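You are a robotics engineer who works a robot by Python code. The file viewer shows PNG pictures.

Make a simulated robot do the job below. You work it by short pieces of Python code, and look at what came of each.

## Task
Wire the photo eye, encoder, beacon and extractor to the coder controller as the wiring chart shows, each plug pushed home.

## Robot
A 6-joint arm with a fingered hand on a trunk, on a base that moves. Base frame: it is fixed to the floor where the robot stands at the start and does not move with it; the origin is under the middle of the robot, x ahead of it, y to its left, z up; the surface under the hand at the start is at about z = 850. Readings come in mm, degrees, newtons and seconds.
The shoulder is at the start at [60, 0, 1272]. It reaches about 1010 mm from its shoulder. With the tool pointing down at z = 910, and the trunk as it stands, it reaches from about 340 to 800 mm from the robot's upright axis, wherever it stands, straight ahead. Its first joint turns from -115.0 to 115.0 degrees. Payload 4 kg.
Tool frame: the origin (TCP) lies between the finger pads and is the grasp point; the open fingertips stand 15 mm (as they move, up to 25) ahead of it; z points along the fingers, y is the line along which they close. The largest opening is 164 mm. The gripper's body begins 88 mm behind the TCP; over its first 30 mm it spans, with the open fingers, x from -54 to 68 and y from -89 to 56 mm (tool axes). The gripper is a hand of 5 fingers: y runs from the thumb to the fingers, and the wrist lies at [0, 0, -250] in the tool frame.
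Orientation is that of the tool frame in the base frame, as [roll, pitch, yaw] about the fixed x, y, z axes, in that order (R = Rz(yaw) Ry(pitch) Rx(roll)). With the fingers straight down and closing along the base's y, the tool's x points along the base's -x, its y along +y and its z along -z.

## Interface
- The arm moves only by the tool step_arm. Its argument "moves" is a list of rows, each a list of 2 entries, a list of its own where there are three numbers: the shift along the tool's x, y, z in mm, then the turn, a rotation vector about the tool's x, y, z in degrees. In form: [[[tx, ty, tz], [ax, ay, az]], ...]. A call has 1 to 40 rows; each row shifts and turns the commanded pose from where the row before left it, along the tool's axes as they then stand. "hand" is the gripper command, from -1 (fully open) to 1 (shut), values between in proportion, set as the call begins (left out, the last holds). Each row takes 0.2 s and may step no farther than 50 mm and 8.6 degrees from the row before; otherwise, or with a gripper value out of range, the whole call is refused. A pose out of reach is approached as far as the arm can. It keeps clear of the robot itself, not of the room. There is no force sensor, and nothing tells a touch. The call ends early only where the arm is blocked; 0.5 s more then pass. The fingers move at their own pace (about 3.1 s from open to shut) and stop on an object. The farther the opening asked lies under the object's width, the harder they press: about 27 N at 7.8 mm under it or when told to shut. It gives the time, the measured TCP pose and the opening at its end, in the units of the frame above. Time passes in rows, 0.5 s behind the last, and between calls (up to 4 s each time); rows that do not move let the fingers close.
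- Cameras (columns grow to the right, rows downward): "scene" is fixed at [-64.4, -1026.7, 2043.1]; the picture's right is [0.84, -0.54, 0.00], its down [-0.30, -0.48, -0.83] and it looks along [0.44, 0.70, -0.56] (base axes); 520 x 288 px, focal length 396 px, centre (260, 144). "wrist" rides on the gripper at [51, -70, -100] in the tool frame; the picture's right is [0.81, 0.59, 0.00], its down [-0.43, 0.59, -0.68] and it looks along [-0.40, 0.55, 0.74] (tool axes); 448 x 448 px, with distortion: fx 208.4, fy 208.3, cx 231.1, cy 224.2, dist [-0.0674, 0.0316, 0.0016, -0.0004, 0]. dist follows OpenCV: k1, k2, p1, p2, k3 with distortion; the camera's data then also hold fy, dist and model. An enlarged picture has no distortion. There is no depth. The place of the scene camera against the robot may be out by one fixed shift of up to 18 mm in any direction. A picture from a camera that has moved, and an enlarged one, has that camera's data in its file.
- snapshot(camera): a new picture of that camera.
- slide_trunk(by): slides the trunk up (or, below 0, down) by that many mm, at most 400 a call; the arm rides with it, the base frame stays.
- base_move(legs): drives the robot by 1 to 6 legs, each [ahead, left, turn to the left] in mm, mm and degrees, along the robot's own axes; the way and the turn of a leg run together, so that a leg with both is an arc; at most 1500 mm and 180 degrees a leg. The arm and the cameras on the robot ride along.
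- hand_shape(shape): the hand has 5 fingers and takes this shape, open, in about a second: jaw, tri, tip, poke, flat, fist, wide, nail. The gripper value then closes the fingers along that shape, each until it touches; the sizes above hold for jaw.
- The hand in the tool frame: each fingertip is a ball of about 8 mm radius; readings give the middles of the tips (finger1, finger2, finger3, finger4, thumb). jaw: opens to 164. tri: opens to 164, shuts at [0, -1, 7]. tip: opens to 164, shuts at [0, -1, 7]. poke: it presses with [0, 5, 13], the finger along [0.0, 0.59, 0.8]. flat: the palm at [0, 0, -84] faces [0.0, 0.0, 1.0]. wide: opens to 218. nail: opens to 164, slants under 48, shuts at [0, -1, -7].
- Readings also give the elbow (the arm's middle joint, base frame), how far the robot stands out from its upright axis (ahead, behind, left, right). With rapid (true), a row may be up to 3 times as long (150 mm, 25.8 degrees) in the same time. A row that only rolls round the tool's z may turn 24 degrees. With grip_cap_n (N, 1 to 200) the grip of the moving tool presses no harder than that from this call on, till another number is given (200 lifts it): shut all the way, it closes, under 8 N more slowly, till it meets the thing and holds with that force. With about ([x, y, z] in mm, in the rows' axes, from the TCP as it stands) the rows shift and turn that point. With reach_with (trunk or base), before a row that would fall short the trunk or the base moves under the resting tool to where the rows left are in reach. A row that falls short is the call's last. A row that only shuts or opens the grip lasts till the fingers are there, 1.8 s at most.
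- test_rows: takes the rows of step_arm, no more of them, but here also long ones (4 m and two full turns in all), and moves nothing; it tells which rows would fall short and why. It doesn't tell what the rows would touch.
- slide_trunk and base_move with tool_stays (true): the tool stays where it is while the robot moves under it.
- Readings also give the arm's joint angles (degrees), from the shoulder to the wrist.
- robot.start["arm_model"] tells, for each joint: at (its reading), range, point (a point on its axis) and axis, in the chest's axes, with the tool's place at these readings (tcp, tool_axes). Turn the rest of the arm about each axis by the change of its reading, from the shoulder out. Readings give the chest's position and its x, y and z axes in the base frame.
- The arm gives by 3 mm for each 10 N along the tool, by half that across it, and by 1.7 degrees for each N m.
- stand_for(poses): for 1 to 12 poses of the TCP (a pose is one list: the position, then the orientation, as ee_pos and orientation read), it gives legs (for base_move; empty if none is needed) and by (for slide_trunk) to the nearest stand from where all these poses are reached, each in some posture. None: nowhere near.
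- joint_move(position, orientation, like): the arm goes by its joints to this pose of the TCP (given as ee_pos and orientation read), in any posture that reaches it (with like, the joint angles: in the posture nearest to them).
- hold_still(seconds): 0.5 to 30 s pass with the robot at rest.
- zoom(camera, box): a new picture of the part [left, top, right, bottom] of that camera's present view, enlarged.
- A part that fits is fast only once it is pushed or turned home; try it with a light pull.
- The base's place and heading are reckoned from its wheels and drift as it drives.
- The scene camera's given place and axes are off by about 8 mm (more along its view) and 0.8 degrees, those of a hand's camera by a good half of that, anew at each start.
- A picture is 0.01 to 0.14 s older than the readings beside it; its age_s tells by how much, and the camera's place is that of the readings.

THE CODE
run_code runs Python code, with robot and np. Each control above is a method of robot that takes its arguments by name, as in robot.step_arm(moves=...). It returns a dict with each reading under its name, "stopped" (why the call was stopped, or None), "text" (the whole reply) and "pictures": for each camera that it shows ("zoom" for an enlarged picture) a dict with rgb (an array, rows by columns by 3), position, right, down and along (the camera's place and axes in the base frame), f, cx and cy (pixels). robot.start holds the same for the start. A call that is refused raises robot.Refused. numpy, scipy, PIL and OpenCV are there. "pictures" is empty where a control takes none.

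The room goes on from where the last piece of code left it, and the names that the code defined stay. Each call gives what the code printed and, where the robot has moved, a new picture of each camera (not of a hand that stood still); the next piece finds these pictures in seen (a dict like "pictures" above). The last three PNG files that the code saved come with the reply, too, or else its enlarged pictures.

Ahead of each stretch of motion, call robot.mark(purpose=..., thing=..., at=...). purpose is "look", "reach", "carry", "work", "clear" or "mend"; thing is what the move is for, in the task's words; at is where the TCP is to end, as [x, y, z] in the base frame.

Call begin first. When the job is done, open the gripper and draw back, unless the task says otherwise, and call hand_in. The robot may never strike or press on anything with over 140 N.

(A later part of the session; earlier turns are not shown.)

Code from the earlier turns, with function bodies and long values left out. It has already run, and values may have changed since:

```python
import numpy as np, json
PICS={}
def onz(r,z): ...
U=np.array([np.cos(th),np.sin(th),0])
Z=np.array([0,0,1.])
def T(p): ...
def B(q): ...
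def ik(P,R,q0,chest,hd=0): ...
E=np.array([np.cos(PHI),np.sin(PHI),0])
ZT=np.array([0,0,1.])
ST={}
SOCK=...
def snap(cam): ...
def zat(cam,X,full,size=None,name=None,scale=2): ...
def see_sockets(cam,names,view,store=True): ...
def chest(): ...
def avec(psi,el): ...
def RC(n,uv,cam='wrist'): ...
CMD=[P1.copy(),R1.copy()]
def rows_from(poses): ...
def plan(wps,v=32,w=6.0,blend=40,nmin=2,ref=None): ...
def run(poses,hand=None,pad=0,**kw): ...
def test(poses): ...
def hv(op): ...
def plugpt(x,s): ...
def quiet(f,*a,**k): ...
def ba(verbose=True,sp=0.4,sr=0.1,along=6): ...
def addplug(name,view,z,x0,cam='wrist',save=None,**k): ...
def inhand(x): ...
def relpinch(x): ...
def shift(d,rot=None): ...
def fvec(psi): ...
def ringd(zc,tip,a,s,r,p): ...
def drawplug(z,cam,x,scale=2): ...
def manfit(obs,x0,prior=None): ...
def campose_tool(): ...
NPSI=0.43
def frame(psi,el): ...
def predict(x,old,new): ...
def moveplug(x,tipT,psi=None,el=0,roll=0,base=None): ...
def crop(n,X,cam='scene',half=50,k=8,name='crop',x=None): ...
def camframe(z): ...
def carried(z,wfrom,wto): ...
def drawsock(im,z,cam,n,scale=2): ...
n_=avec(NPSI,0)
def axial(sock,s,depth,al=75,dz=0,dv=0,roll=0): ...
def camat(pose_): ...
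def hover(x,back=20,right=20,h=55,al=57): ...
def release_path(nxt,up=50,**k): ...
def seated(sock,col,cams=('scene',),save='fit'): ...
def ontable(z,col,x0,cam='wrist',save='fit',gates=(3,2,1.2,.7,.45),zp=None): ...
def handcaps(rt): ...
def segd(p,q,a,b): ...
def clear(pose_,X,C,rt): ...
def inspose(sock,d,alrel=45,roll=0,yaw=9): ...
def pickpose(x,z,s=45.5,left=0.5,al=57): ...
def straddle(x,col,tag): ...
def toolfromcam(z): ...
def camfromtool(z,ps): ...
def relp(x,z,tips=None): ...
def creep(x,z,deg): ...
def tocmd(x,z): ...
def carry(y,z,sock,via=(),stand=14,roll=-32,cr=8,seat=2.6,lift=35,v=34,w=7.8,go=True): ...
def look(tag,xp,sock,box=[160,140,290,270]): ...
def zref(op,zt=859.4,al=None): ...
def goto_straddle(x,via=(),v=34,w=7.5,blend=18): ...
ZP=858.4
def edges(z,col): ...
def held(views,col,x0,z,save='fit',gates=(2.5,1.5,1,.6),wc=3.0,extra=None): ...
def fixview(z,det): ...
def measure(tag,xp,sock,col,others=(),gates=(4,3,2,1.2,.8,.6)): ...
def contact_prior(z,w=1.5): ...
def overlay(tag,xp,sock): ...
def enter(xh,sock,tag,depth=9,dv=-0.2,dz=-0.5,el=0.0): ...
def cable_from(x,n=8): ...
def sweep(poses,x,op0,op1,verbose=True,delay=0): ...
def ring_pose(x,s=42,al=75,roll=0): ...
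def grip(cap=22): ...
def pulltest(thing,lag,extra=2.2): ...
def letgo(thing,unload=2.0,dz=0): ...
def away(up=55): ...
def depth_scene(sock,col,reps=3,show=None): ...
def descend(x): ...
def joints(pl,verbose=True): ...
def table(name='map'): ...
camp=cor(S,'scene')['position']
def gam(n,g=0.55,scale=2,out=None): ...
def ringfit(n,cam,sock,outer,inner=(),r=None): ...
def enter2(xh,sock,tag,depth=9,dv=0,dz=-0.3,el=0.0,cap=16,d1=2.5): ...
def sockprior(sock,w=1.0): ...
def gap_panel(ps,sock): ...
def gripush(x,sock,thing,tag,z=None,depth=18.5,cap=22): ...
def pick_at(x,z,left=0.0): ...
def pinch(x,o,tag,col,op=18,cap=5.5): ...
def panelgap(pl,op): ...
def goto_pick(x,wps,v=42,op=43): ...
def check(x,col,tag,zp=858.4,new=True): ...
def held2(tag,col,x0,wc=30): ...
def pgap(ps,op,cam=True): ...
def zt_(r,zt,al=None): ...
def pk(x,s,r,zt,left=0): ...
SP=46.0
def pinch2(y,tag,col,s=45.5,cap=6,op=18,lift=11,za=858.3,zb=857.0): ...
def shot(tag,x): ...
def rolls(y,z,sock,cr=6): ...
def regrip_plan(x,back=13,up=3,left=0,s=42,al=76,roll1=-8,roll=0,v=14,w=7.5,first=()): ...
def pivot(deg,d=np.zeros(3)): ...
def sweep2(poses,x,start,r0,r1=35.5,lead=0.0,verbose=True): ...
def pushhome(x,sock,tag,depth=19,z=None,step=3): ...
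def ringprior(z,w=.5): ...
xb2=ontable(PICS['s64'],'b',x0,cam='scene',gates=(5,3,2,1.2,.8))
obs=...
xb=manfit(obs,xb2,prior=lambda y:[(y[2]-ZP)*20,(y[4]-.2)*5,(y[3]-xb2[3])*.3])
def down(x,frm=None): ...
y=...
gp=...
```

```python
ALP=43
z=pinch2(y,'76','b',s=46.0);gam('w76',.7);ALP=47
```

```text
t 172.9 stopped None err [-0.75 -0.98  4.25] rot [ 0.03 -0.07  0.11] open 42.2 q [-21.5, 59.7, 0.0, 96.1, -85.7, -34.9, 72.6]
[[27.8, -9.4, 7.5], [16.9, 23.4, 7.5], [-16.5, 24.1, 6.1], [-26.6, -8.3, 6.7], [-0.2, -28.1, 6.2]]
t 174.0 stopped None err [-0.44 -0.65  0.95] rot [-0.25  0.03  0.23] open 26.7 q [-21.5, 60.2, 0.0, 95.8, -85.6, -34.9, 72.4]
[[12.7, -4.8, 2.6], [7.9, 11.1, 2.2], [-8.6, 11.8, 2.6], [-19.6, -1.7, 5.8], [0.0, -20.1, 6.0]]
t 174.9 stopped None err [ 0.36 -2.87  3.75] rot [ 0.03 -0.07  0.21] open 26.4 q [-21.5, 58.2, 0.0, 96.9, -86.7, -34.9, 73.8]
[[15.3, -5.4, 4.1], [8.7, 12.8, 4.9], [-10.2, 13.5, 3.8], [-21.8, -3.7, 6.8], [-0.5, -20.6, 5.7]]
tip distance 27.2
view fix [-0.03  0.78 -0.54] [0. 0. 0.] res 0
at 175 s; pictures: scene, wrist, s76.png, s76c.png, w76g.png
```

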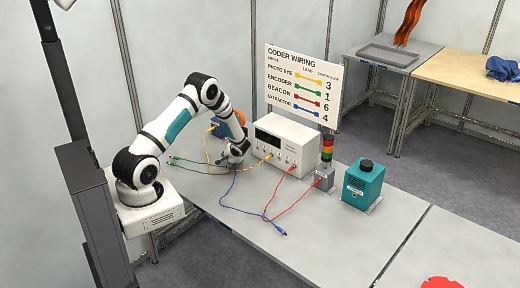

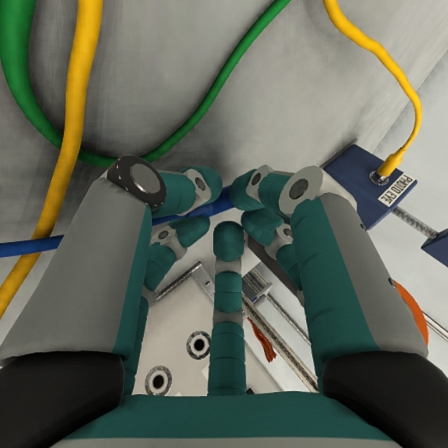

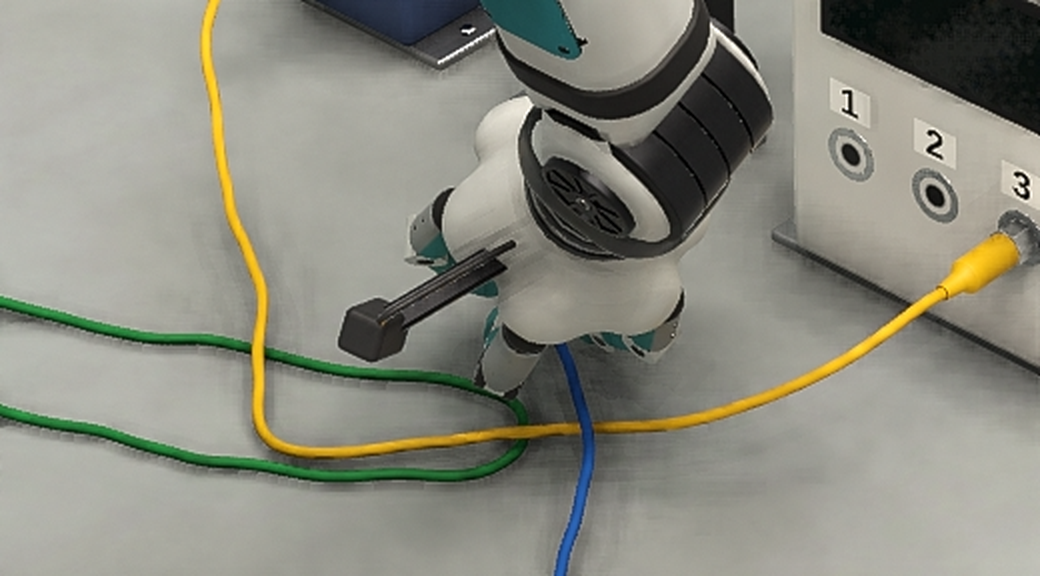

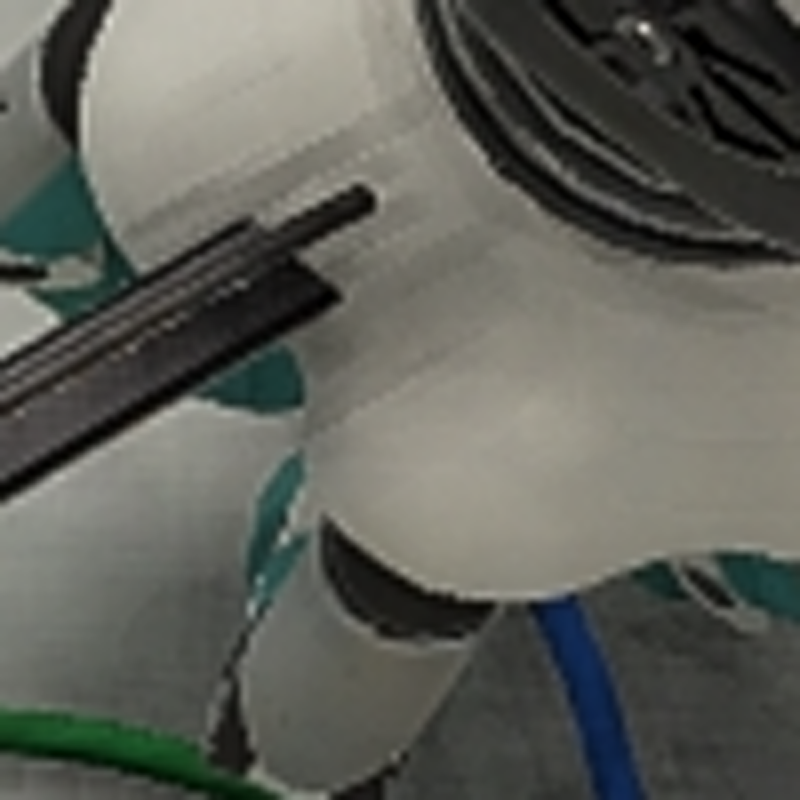

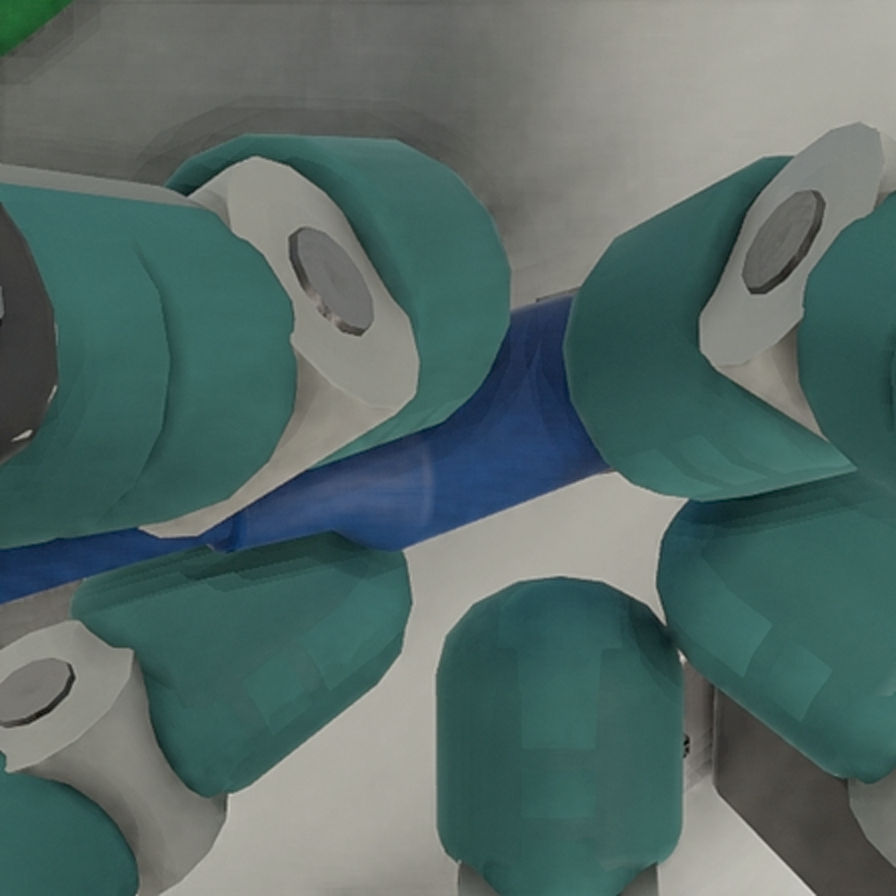

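```python
obs=[('w76f','wrist',dict(body=[(605,470),(550,492),(500,511),(450,531),(400,549),(378,549),(513,311),(545,302),(572,296)],tail=[(235,551),(280,544),(330,532)],rear=[(241,520),(240,540)]))]
def cprior(z,w=3,d=13.5):
    P,R=toolfromcam(z);tp=np.array([P+R@np.array(ST['fingertips'][i]) for i in(3,4)])
    return lambda x:list((np.linalg.norm(np.cross(tp-B(x[:3]),avec(x[3],x[4])),axis=1)-d)*[w*.7,w])
y2=manfit(obs,y+[0,0,13,0,0],prior=cprior(PICS['w76f']));relp(y2,PICS['w76f']);overlay('76',y2,'s4')
ST62=ST['fingertips']
```

```text
plug [758.76 219.55 870.96  63.07  -1.43] rms 0.44 sd [0.55 0.5  0.6  0.82 0.7 ]
f1(37.3,17.2,16.7) f2(29.3,1.0,23.7) f3(38.0,-14.6,17.2) f4(50.7,-13.6,0.6) th(51.8,13.6,0.5)
at 175 s; pictures: ov.png
```

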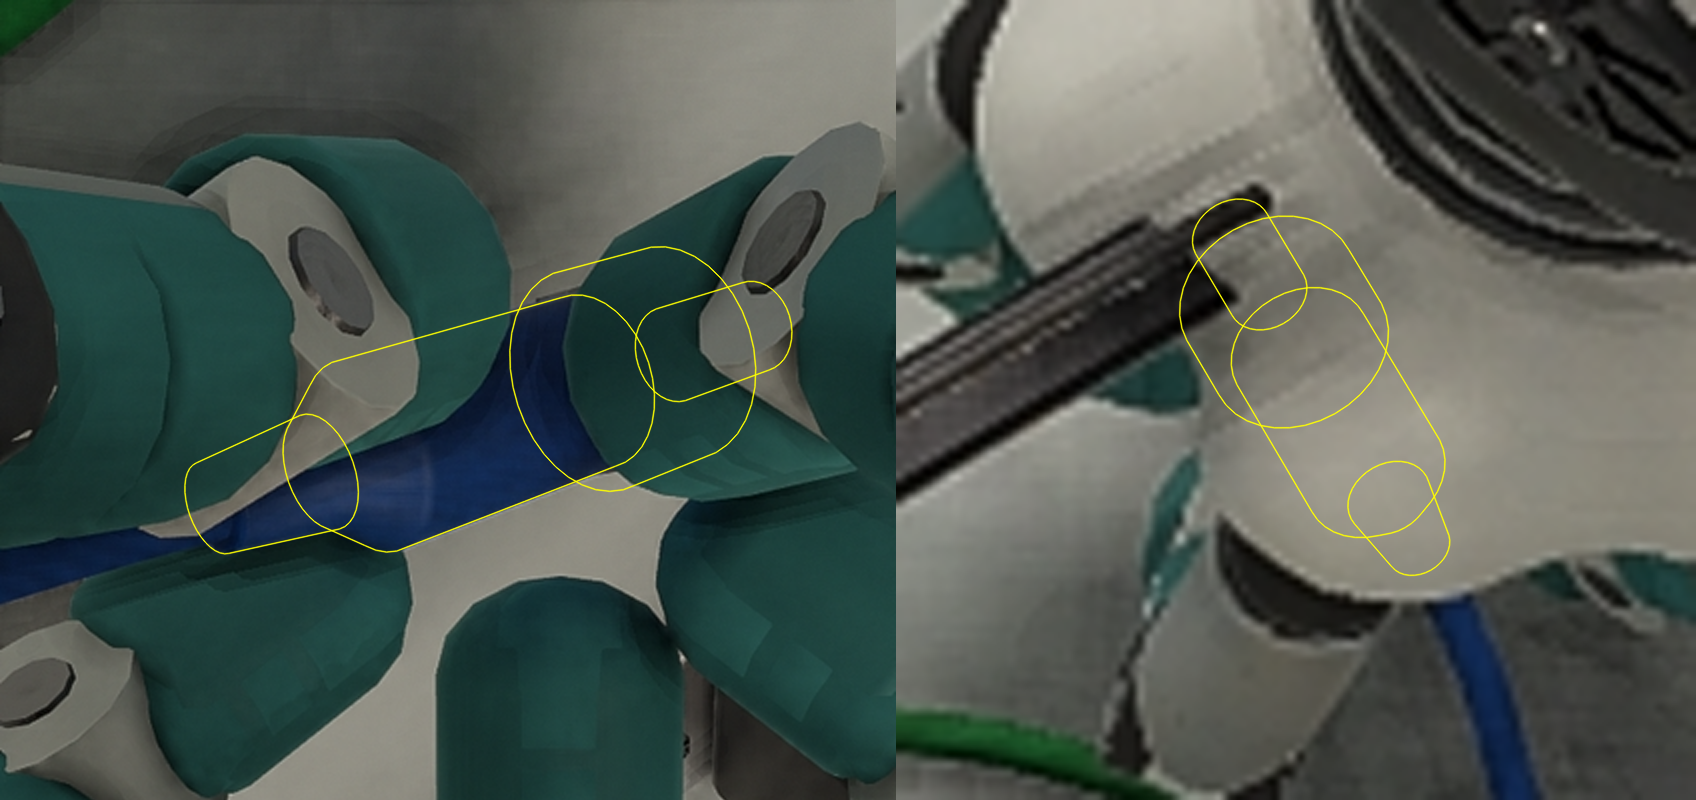

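```python
xc=tocmd(y2,PICS['w76f']);print(xc)
xs=np.array([786,195,ZP,52,0.0])
p_set=moveplug(xc,xs[:3]+[0,0,-1.5],psi=xs[3],el=0);pm=moveplug(xc,[775,207,868],psi=57,el=0)
robot.mark(purpose='mend',thing='blue lead, first plug: seat the pinch further forward',at=p_set[0].tolist())
r=run([moveplug(xc,[765,215,870],psi=61,el=-1),pm,moveplug(xc,[784,197,863],psi=53,el=0),p_set]);print(r['fingertips'])
tg=pk(xs,SP,23.5,865.5);print(T(tg[0]-CMD[0]))
r=run([shift(2*Z),(CMD[0]*.5+tg[0]*.5,tg[1]),tg],hand=hv(43),grip_cap_n=200);print(r['fingertips'])
y,o=check(xs,'b','77');S=snap('scene');zat('scene',plugpt(y,30),S,name='s77')
```

```text
[758.78 221.4  869.97  62.98  -1.22]
t 176.1 stopped None err [ 0.87 -0.33  1.65] rot [-0.44 -0.13  0.02] open 26.4 q [-21.1, 59.9, 0.0, 97.6, -71.0, -31.9, 67.1]
[[15.3, -5.4, 4.1], [8.7, 12.8, 4.9], [-9.9, 13.8, 4.3], [-21.8, -3.7, 6.8], [-0.5, -20.6, 5.7]]
[ 5.28  4.   10.14]
t 177.1 stopped None err [ 0.07 -0.43  1.1 ] rot [-0.31  0.26 -0.2 ] open 40.2 q [-20.5, 60.0, 0.0, 96.9, -71.3, -34.8, 66.8]
[[22.8, -7.9, 5.7], [15.1, 20.6, 5.7], [-14.8, 19.5, 5.5], [-27.5, -7.6, 7.3], [-0.3, -27.2, 5.5]]
plug [792.56 195.3  858.4   44.57   0.2 ] {} n [(380, 0)] med 0.64
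f1(36.0,23.6,26.5) f2(20.5,2.4,40.0) f3(30.1,-22.5,26.6) f4(49.5,-19.4,4.0) th(55.0,13.7,5.3)
off: left 2.8, s 52.3
at 177 s; pictures: scene, wrist, w77.png, fit.png, s77.png
```

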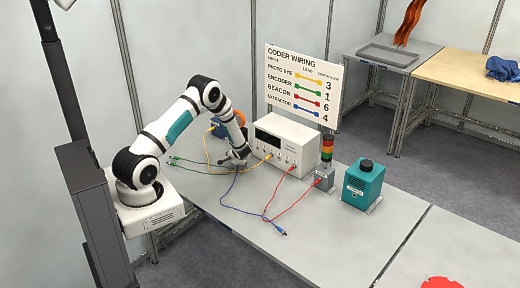

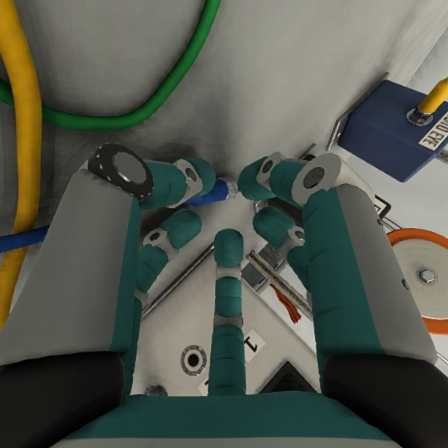

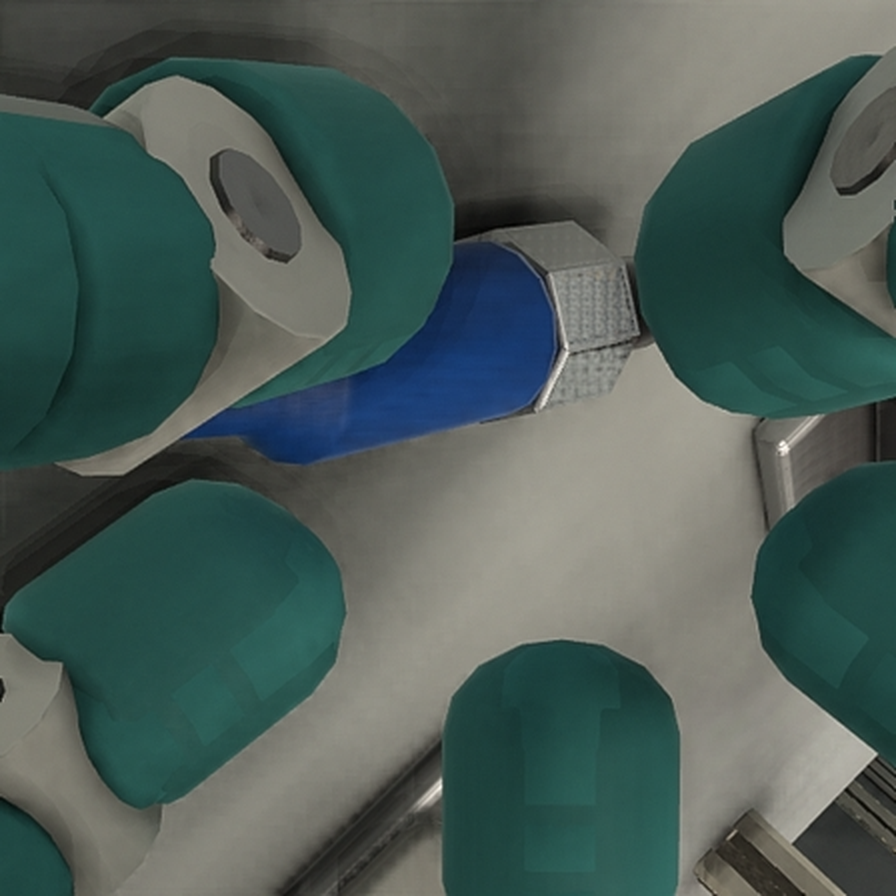

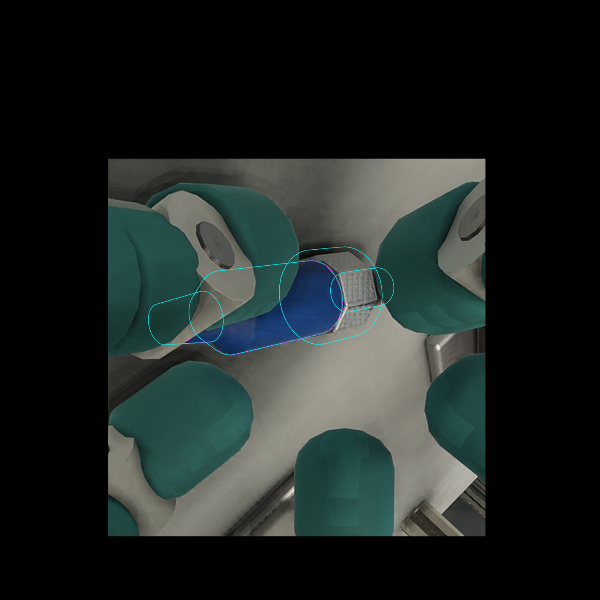

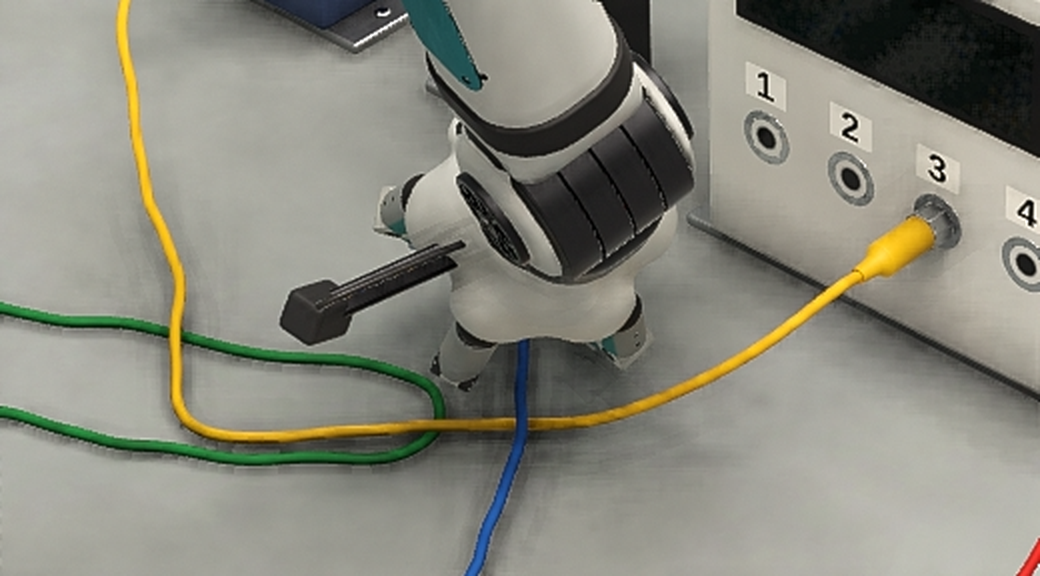

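```python
y,o=check(y,'b','77',zp=856.9,new=False)
pa=pk(y,44.5,23.5,864);print(T(pa[0]-CMD[0]),np.round(rows_from([pa]),1))
def pinch2(y,tag,col,s=44.5,cap=6,op=18,lift=11,za=858.3,zb=857.0,dz=0,pre=()):
    r=run(list(pre)+[pk(y,s,23.5,862-dz),pk(y,s,23.5,za-dz)]);print(r['fingertips'])
    pb=pk(y,s,23.5,zb-dz)
    r=run([pb,pb,pb],hand=hv(op),grip_cap_n=cap);print(r['fingertips'])
    r=run([shift(4*Z),shift((lift+2)*Z)]);print(r['fingertips'])
    tp=np.array(r['fingertips']);print('tip distance',np.linalg.norm(tp[3]-tp[4]).round(1))
    return shot(tag,y+[0,0,lift,0,0])
z=pinch2(y,'78','b',dz=1.5,pre=[pk(y+[0,0,0,2,0],46,23.5,864.5)]);gam('w78',.7)
```

```text
plug [795.17 196.3  856.9   45.23   0.2 ] {} n [(376, 0)] med 0.65
f1(38.3,25.2,28.0) f2(23.0,3.8,41.5) f3(32.9,-21.0,28.1) f4(52.2,-17.6,5.5) th(57.4,15.5,6.8)
off: left 1.1, s 54.8
[ 6.91  5.28 -1.5 ] [[[ 1.   5.   7.2]
  [-2.9 -4.   4.6]]]
t 178.2 stopped None err [-0.87 -0.28  4.4 ] rot [0.25 0.23 0.2 ] open 42.4 q [-22.5, 60.5, 0.0, 97.9, -59.3, -32.7, 61.9]
[[28.2, -9.4, 5.7], [17.5, 22.5, 6.7], [-17.0, 22.5, 6.9], [-27.1, -7.0, 6.0], [-0.2, -27.1, 5.7]]
t 179.3 stopped None err [ 0.38 -0.64  1.7 ] rot [0.2  0.3  0.14] open 33.7 q [-22.6, 60.9, 0.0, 97.7, -58.9, -32.9, 61.4]
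[[17.8, -5.7, 3.1], [10.4, 13.2, 3.2], [-10.2, 13.4, 3.3], [-21.6, -2.3, 5.0], [-0.1, -20.8, 5.4]]
t 180.2 stopped None err [ 0.83 -0.88  1.  ] rot [0.2  0.3  0.14] open 31.3 q [-22.5, 59.2, 0.0, 98.8, -59.9, -32.5, 62.6]
[[20.1, -5.2, 4.2], [10.9, 15.3, 4.0], [-10.8, 15.6, 4.1], [-24.0, -4.9, 6.7], [-0.3, -22.4, 5.5]]
tip distance 29.5
view fix [-0.24  0.51  0.04] [0. 0. 0.] res 0
at 180 s; pictures: scene, wrist, s78.png, s78c.png, w78g.png
```

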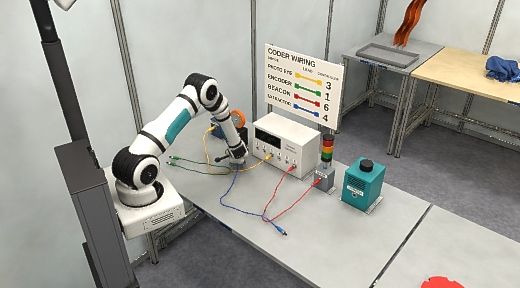

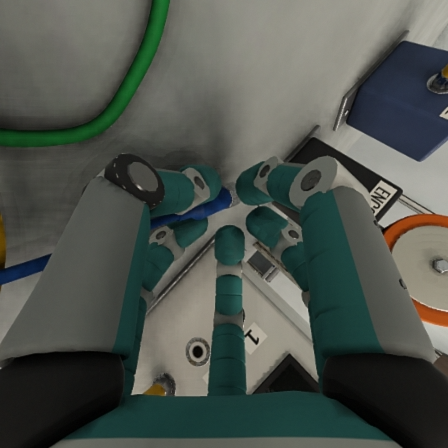

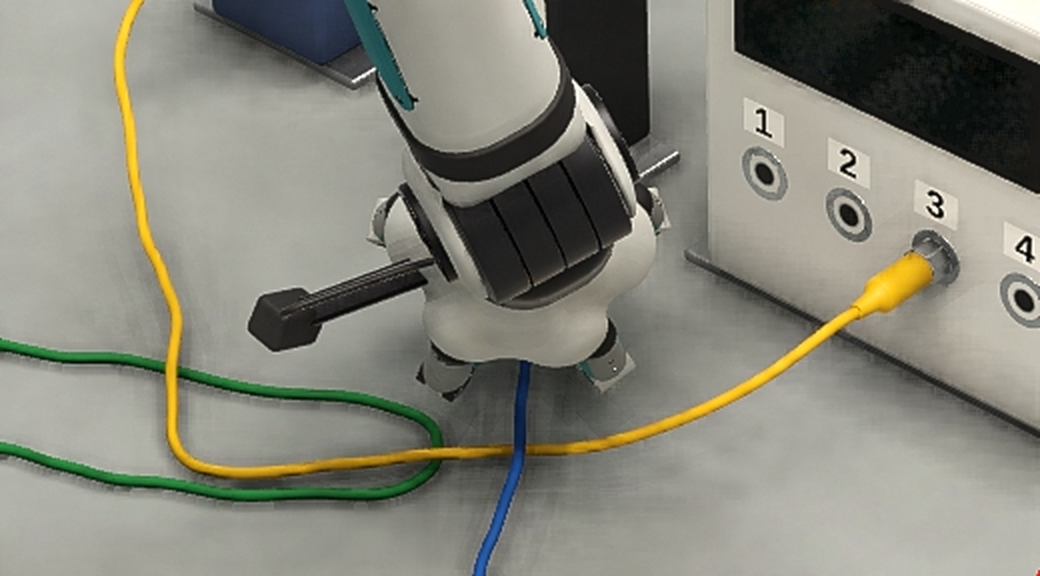

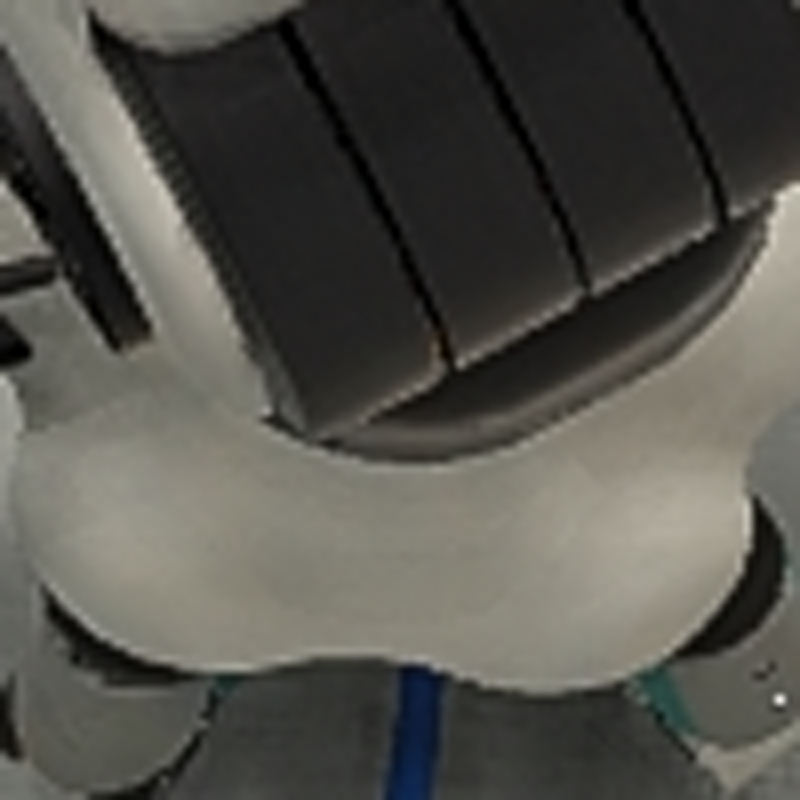

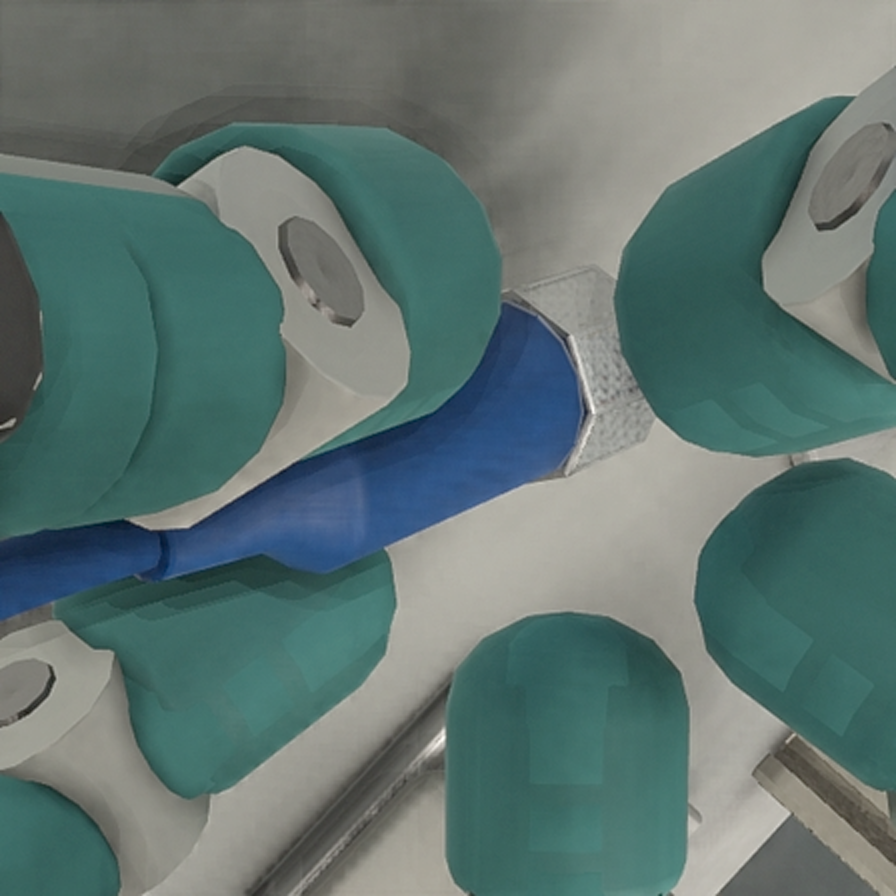

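```python
obs=[('w78f','wrist',dict(body=[(545,476),(500,497),(450,520),(400,543),(350,565),(325,572),(503,304)],front=[(530,313),(555,335),(573,365),(582,405),(577,440),(562,466)],tail=[(165,580),(210,567),(260,554)],rear=[(163,535),(168,555),(163,575)]))]
y2=manfit(obs,y+[0,0,13,0,0],prior=cprior(PICS['w78f'],3,14.6));relp(y2,PICS['w78f'])
rolls(y2,PICS['w78f'],'s4',4)
via=[([785,150,915],32,1,0),([775,40,950],8,0,-8),([790,-27,935],0,0,-18),([825,-28,921],0,0,-23)]
pl=carry(y2,PICS['w78f'],'s4',via=via,seat=0,lift=20,cr=4,roll=-24,stand=11,v=30,w=7,go=False)
xy3=np.r_[T(SOCK['s3'])+[13,0,0],NPSI,0]
def obst(pl,x,cab=None):
    rt=[np.hypot(*t[:2]) for t in ST['fingertips']];cab=cable_from(x) if cab is None else cab;out=[]
    for P,R in pl:
        caps=[(P+R@a,P+R@b,r_) for a,b,r_ in handcaps(rt)+[(np.array([51,-70,-100.]),np.array([51,-70,-125.]),22)]]
        out.append([min(segd(plugpt(x,13),plugpt(x,55),a,b)-7.6-r_ for a,b,r_ in caps),min(segd(cab[k],cab[k+1],a,b)-2.3-r_ for a,b,r_ in caps for k in range(len(cab)-1))])
    return np.round(out,0).T
print(obst(pl,xy3))
```

```text
plug [798.42 195.14 867.83  44.63  -1.38] rms 0.45 sd [0.31 0.21 0.18 0.37 0.27]
f1(30.2,21.2,20.4) f2(22.6,1.8,28.9) f3(30.6,-16.0,19.5) f4(44.9,-14.8,-0.5) th(46.3,14.7,0.2)
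0 [-15.  50. 106.  -6. -20.  39.] 0.0 [-6. -8. -6. -1.  4.] 21.3
-10 [-19.  51. 105.  21. -22.  10.] 0.0 [-7. -7. -6. -1.  2.] 21.4
-16 [-21.  51. 105.  34. -25.  -5.] 0.0 [-3. -4. -4. -0.  1.] 21.4
-22 [-23.  52. 104.  44. -29. -16.] 0.0 [ 0. -2. -2.  1. -0.] 21.4
-28 [-25.  54. 103.  51. -33. -25.] 0.0 [ 3.  0. -0.  2. -2.] 21.5
-34 [-27.  56. 102.  57. -38. -32.] 0.0 [ 5.  3.  2.  4. -3.] 21.5
13 rows
every row is in reach
fingertips at the last pose, as now bent (base frame): [[783.0, 229.0, 930.0], [796.0, 217.0, 946.0], [793.0, 196.0, 945.0], [780.0, 186.0, 927.0], [772.0, 211.0, 915.0]]
[[85. 82. 75. 72. 65. 62. 60. 59. 50. 36. 15.  0. -4.]
 [67. 65. 57. 54. 49. 44. 40. 41. 30. 23. 10.  2.  1.]]
at 180 s; pictures: scene, wrist
```

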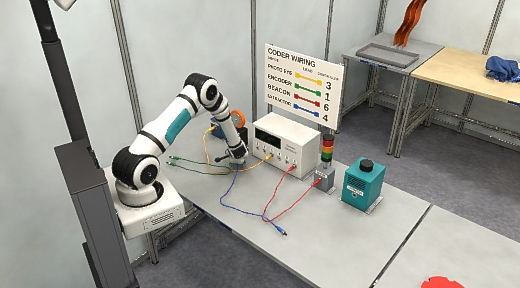

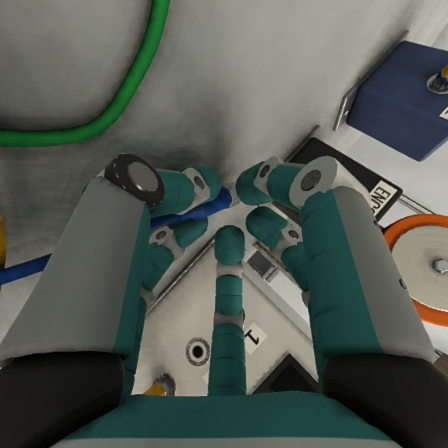

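```python
xh=tocmd(creep(y2,PICS['w78f'],3),PICS['w78f']);sk=T(SOCK['s4'])
ycab=[plugpt(xy3,62)]+[B(np.array(p)) for p in ([780,21,915],[765,27,906],[745,40,890],[725,60,872],[705,95,858])]
rt=[np.hypot(*t[:2]) for t in ST['fingertips']]
for ro in (-20,-14,-8,0,10,20,30,40):
    ps=[moveplug(xh,sk+[d,0,0],roll=ro) for d in(-11,0,8)];P,R=ps[0];caps=[(P+R@a,P+R@b,r_) for a,b,r_ in handcaps(rt)];x=np.r_[sk+[-11,0,0],NPSI,0]
    print(ro,obst(ps,xy3,ycab).tolist(),np.round([min(segd(plugpt(x,s),camp,a,b)-r_ for a,b,r_ in caps) for s in (0,6,13,20,30,45,55,62)],0),ik(P,R,np.array([-20,50,100,0,-25,20.]),chest())[0].round(0))
```

```text
-20 [[-1.0, -2.0, -2.0], [4.0, 8.0, 5.0]] [-0. -2. -3.  0. -0. -1. -1. -3.] [-22.  52. 104.  39. -28. -11.]
-14 [[3.0, 3.0, 3.0], [9.0, 8.0, 6.0]] [-4. -5. -5. -1.  1. -0.  1. -1.] [-20.  51. 105.  29. -25.   1.]
-8 [[7.0, 7.0, 7.0], [12.0, 9.0, 8.0]] [-8. -8. -6. -1.  2.  0.  4.  0.] [-18.  51. 105.  15. -23.  16.]
0 [[12.0, 12.0, 9.0], [13.0, 11.0, 10.0]] [-6. -8. -7. -1.  4.  1.  5.  1.] [-15.  51. 106.  -6. -22.  39.]
10 [[17.0, 13.0, 10.0], [15.0, 13.0, 12.0]] [-10.  -9.  -4.  -0.  -0.  -3.  -3.  -3.] [-11.  51. 105. -30. -24.  66.]
20 [[18.0, 14.0, 12.0], [18.0, 16.0, 14.0]] [ -6.  -9. -12. -15. -18. -20. -19. -18.] [ -7.  53. 103. -47. -30.  86.]
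30 [[19.0, 16.0, 14.0], [21.0, 19.0, 18.0]] [-20. -23. -27. -31. -35. -37. -36. -33.] [ -4.  55. 101. -58. -37. 100.]
40 [[21.0, 18.0, 17.0], [24.0, 23.0, 22.0]] [-26. -30. -35. -40. -47. -54. -47. -44.] [ -1.  59.  98. -65. -45. 110.]
at 180 s; pictures: none, as the robot has not moved
```

```python
via=[([788,150,912],32,1,0),([778,45,948],8,0,-2),([792,-27,935],0,0,-5),([825,-28,921],0,0,-6)]
def carry2(y,z,sock,via=(),stand=10,roll=-6,cr=3,lift=20,v=30,w=7,cap=None,go=True):
    xh=tocmd(creep(y,z,cr),z);old=tuple(c.copy() for c in CMD);sk=T(SOCK[sock])
    pl=plan([shift(lift*Z)]+[moveplug(xh,p,psi=ps,el=e,roll=ro) for p,ps,e,ro in via]+[moveplug(xh,sk+[-stand,0,0],roll=roll)],v=v,w=w,blend=22,ref=18*E+7*ZT)
    print(len(pl),'rows')
    if not go: return pl
    r=run(pl,grip_cap_n=cap) if cap else run(pl);print(r['fingertips'])
    return predict(xh,old,tuple(CMD))
pl=carry2(y2,PICS['w78f'],'s4',via,v=27,go=False);g=obst(pl,xy3,ycab);print(g);test(pl)
if g.min()>4:
    robot.mark(purpose='carry',thing='blue lead, plug for controller socket 4',at=pl[-1][0].tolist())
    xp=carry2(y2,PICS['w78f'],'s4',via,v=27,cap=7.5)
    look('79',xp,'s4');overlay('79',xp,'s4');gam('w79',.7)
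```

```text
13 rows
[[85. 82. 73. 68. 61. 58. 56. 55. 48. 37. 19. 10.  8.]
 [35. 35. 32. 34. 32. 33. 35. 36. 32. 28. 20. 14. 12.]]
every row is in reach
fingertips at the last pose, as now bent (base frame): [[785.0, 225.0, 938.0], [799.0, 210.0, 949.0], [796.0, 189.0, 942.0], [781.0, 185.0, 923.0], [772.0, 212.0, 920.0]]
13 rows
t 183.2 stopped None err [ 0.75  0.94 -0.18] rot [ 0.11  0.29 -0.28] open 31.7 q [-17.1, 50.3, 0.0, 105.5, 10.9, -21.5, 21.6]
[[19.8, -6.3, 5.4], [11.0, 15.0, 5.0], [-10.8, 15.6, 4.1], [-21.9, -4.9, 6.3], [-0.3, -22.4, 5.5]]
at 183 s; pictures: scene, wrist, s79c.png, ov.png, w79g.png
```

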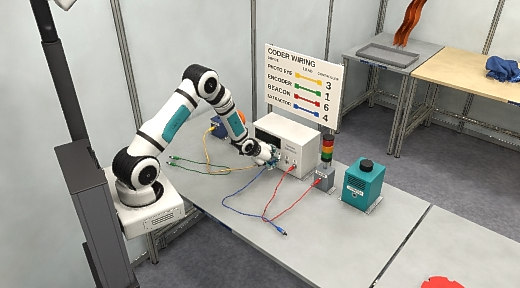

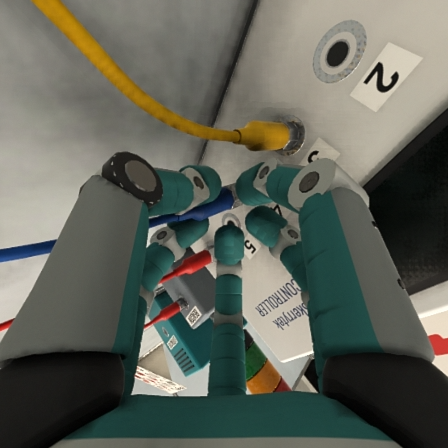

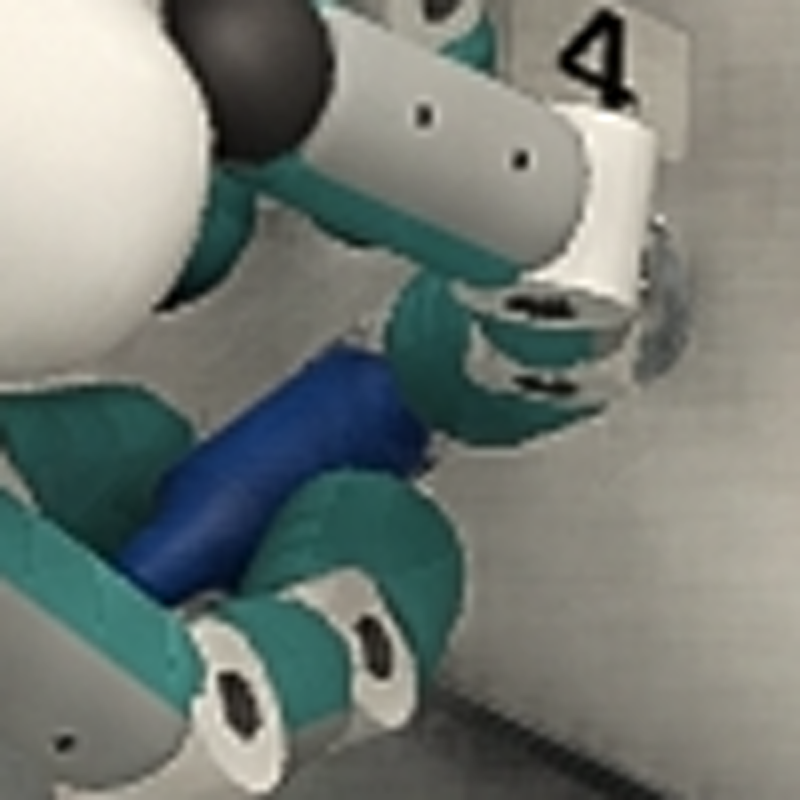

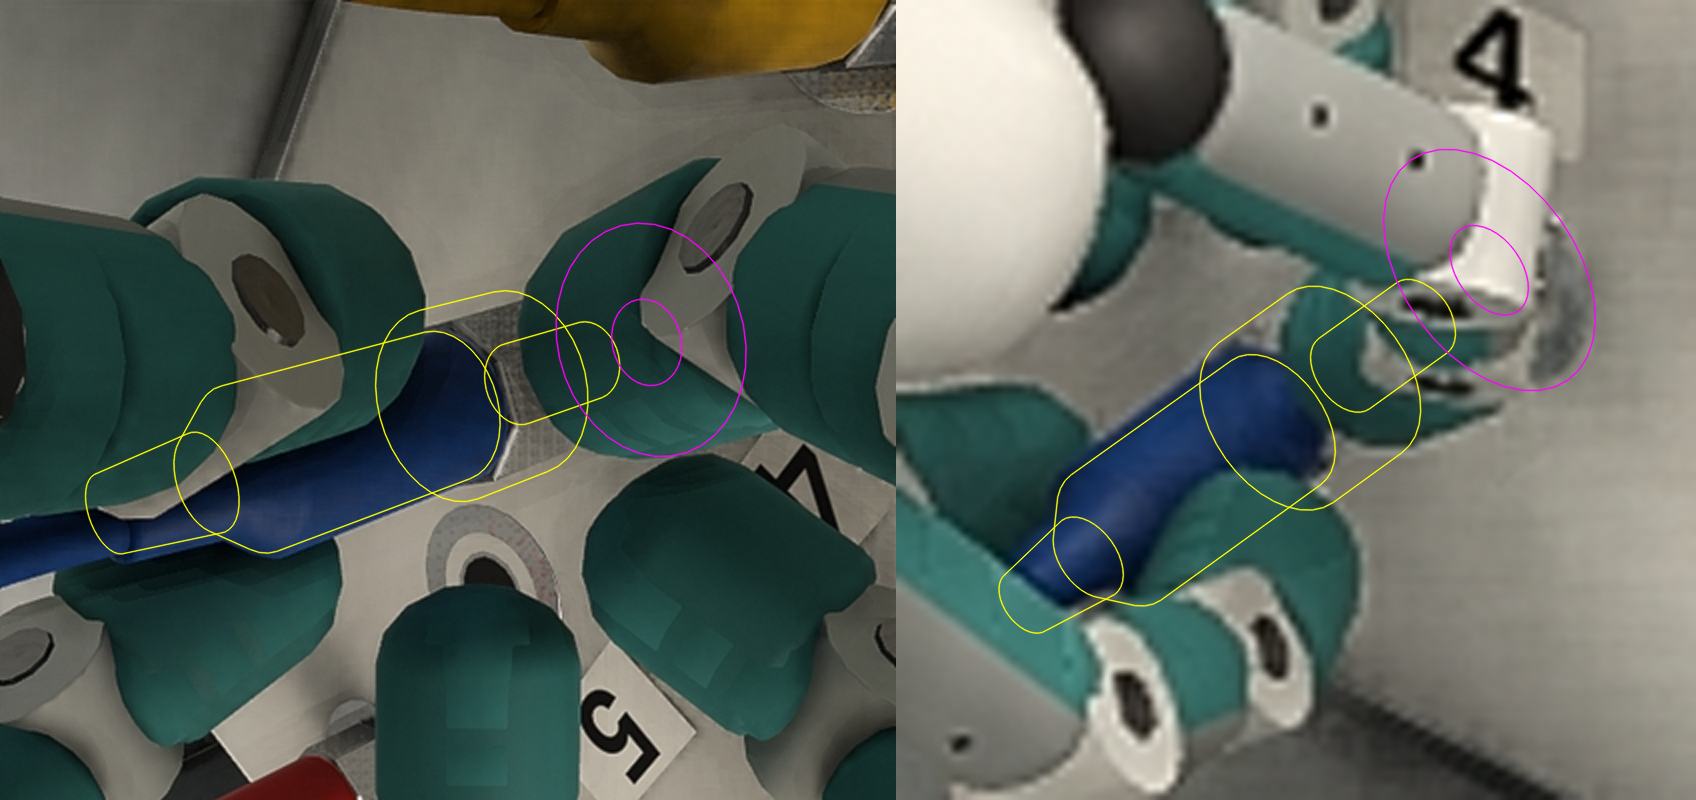

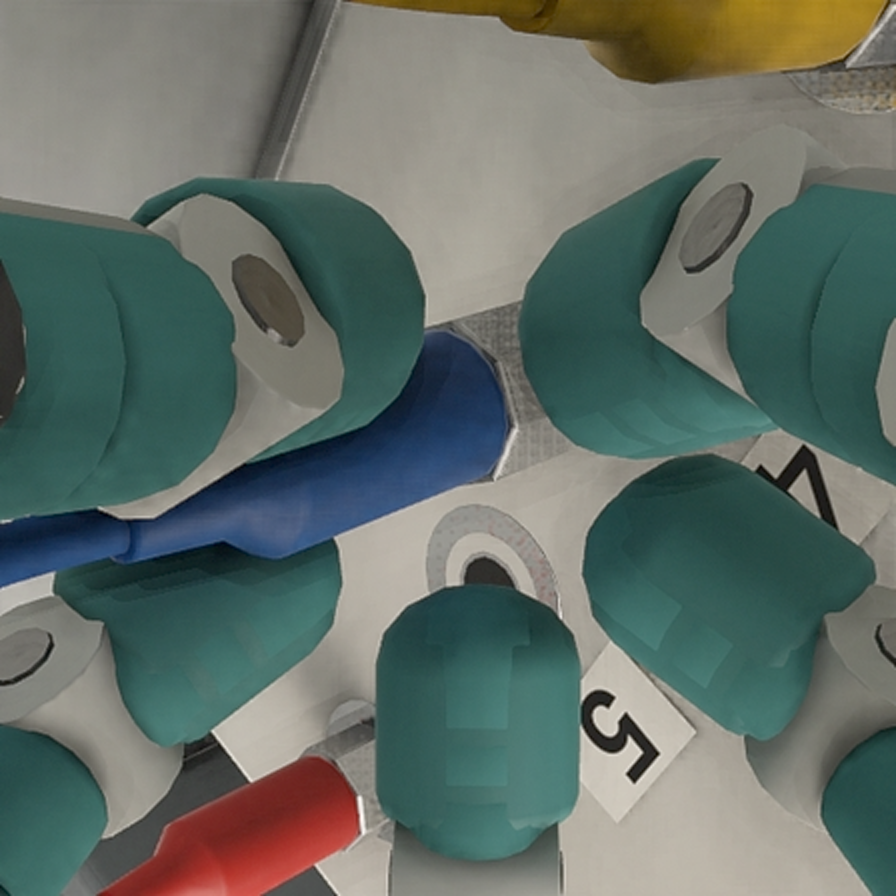

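```python
det=quiet(see_sockets,'wrist',['s2'],'w79') or {}
det['s5']=(PICS['w79'],ringfit('w79','wrist','s5',[(428,585),(426,555),(433,527),(452,508),(478,503),(505,514),(530,537),(550,570),(559,605)],[(446,580),(447,553),(460,536),(480,531),(505,540),(525,562),(534,585)],r=(12.5,8.4)))
PICS['w79f']=fixview(PICS['w79'],det)
obs=[('w79f','wrist',dict(body=[(470,481),(430,497),(380,518),(330,540),(295,555),(270,557),(428,333)],front=[(450,332),(475,347),(495,380),(506,415),(503,450),(488,473)],tail=[(130,562),(175,553),(222,543)],rear=[(128,525),(132,543)])),
     ('s79c','scene',dict(body=[(165,472),(200,443),(260,400),(310,363)],front=[(340,345),(370,352),(428,440),(424,468)],tail=[(125,548),(150,522),(175,602),(210,587)]))]
xh=manfit(obs,xp,prior=cprior(PICS['w79f'],1,14.2));print(xh[:3]-T(SOCK['s4']));overlay('79',xh,'s4');relp(xh,PICS['w79f'])
```

```text
w79 ring off [ 0.03 -0.41] r [12.35  8.48] rms 0.15
view fix [ 0.29 -0.45  0.03] [-0.03 -0.05  0.01] res 0.31437191097931927
plug [845.4  -25.96 921.59   2.33   0.11] rms 0.72 sd [0.15 0.25 0.19 0.35 0.25]
[-10.71   1.8    1.41]
f1(27.3,21.9,14.4) f2(19.5,3.1,25.2) f3(29.3,-15.4,19.1) f4(44.1,-13.9,1.0) th(45.0,13.7,-2.4)
at 183 s; pictures: sock_wrist.png, ov.png
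```

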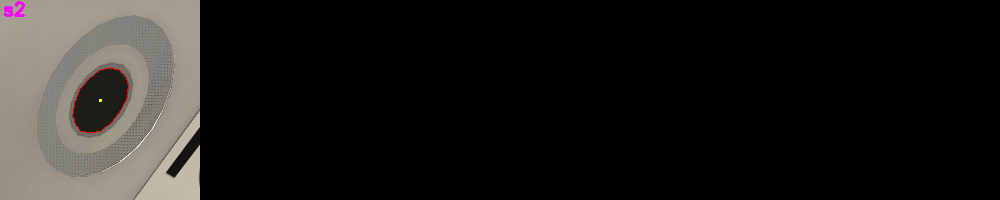

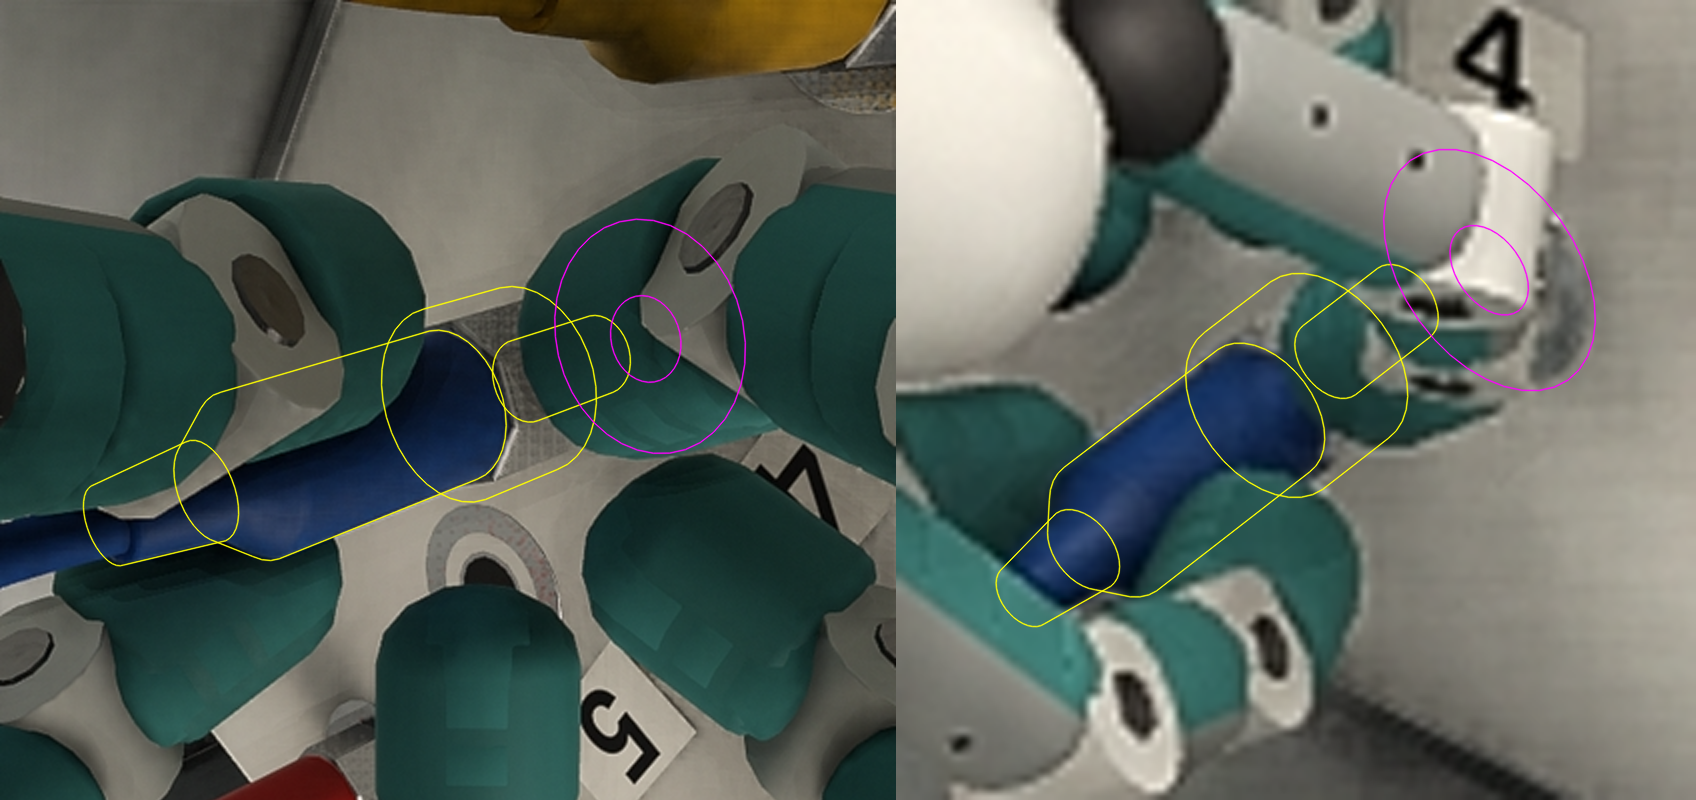

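```python
robot.mark(purpose='work',thing='blue plug into controller socket 4',at=(CMD[0]+19*n_).tolist())
sk=T(SOCK['s4']);XH=xh+[0,-0.3,0,-0.3,0];BASE=tuple(c.copy() for c in CMD)
pl=[moveplug(XH,sk+[d,0,0],el=0.5) for d in(-7,-3,0.5,4)];print(gap_panel(pl[-1],'s4'))
r=run(pl);print(r['fingertips'])
xp=predict(XH,BASE,tuple(CMD));look('80',xp,'s4')
det=quiet(see_sockets,'wrist',['s2'],'w80') or {}
PICS['w80f']=fixview(PICS['w80'],det);x80=predict(XH,toolfromcam(PICS['w79f']),toolfromcam(PICS['w80f']));print(x80-np.r_[sk,0,0]);overlay('80',x80,'s4')
```

```text
[13.8  3.7 14.5 31.3 31. ]
t 184.4 stopped None err [-0.68 -0.69  0.37] rot [ 0.    0.09 -0.09] open 31.9 q [-17.5, 51.8, 0.0, 102.7, 15.1, -20.9, 18.8]
[[19.8, -6.3, 5.4], [11.0, 15.0, 5.0], [-10.8, 15.6, 4.1], [-21.9, -4.9, 6.3], [-0.3, -22.4, 5.5]]
view fix [0.51 0.13 0.06] [ 0.   -0.02 -0.01] res 0.07694629208152982
[ 2.67 -0.11  0.35  0.61  0.6 ]
at 184 s; pictures: scene, wrist, s80c.png, sock_wrist.png, ov.png
```

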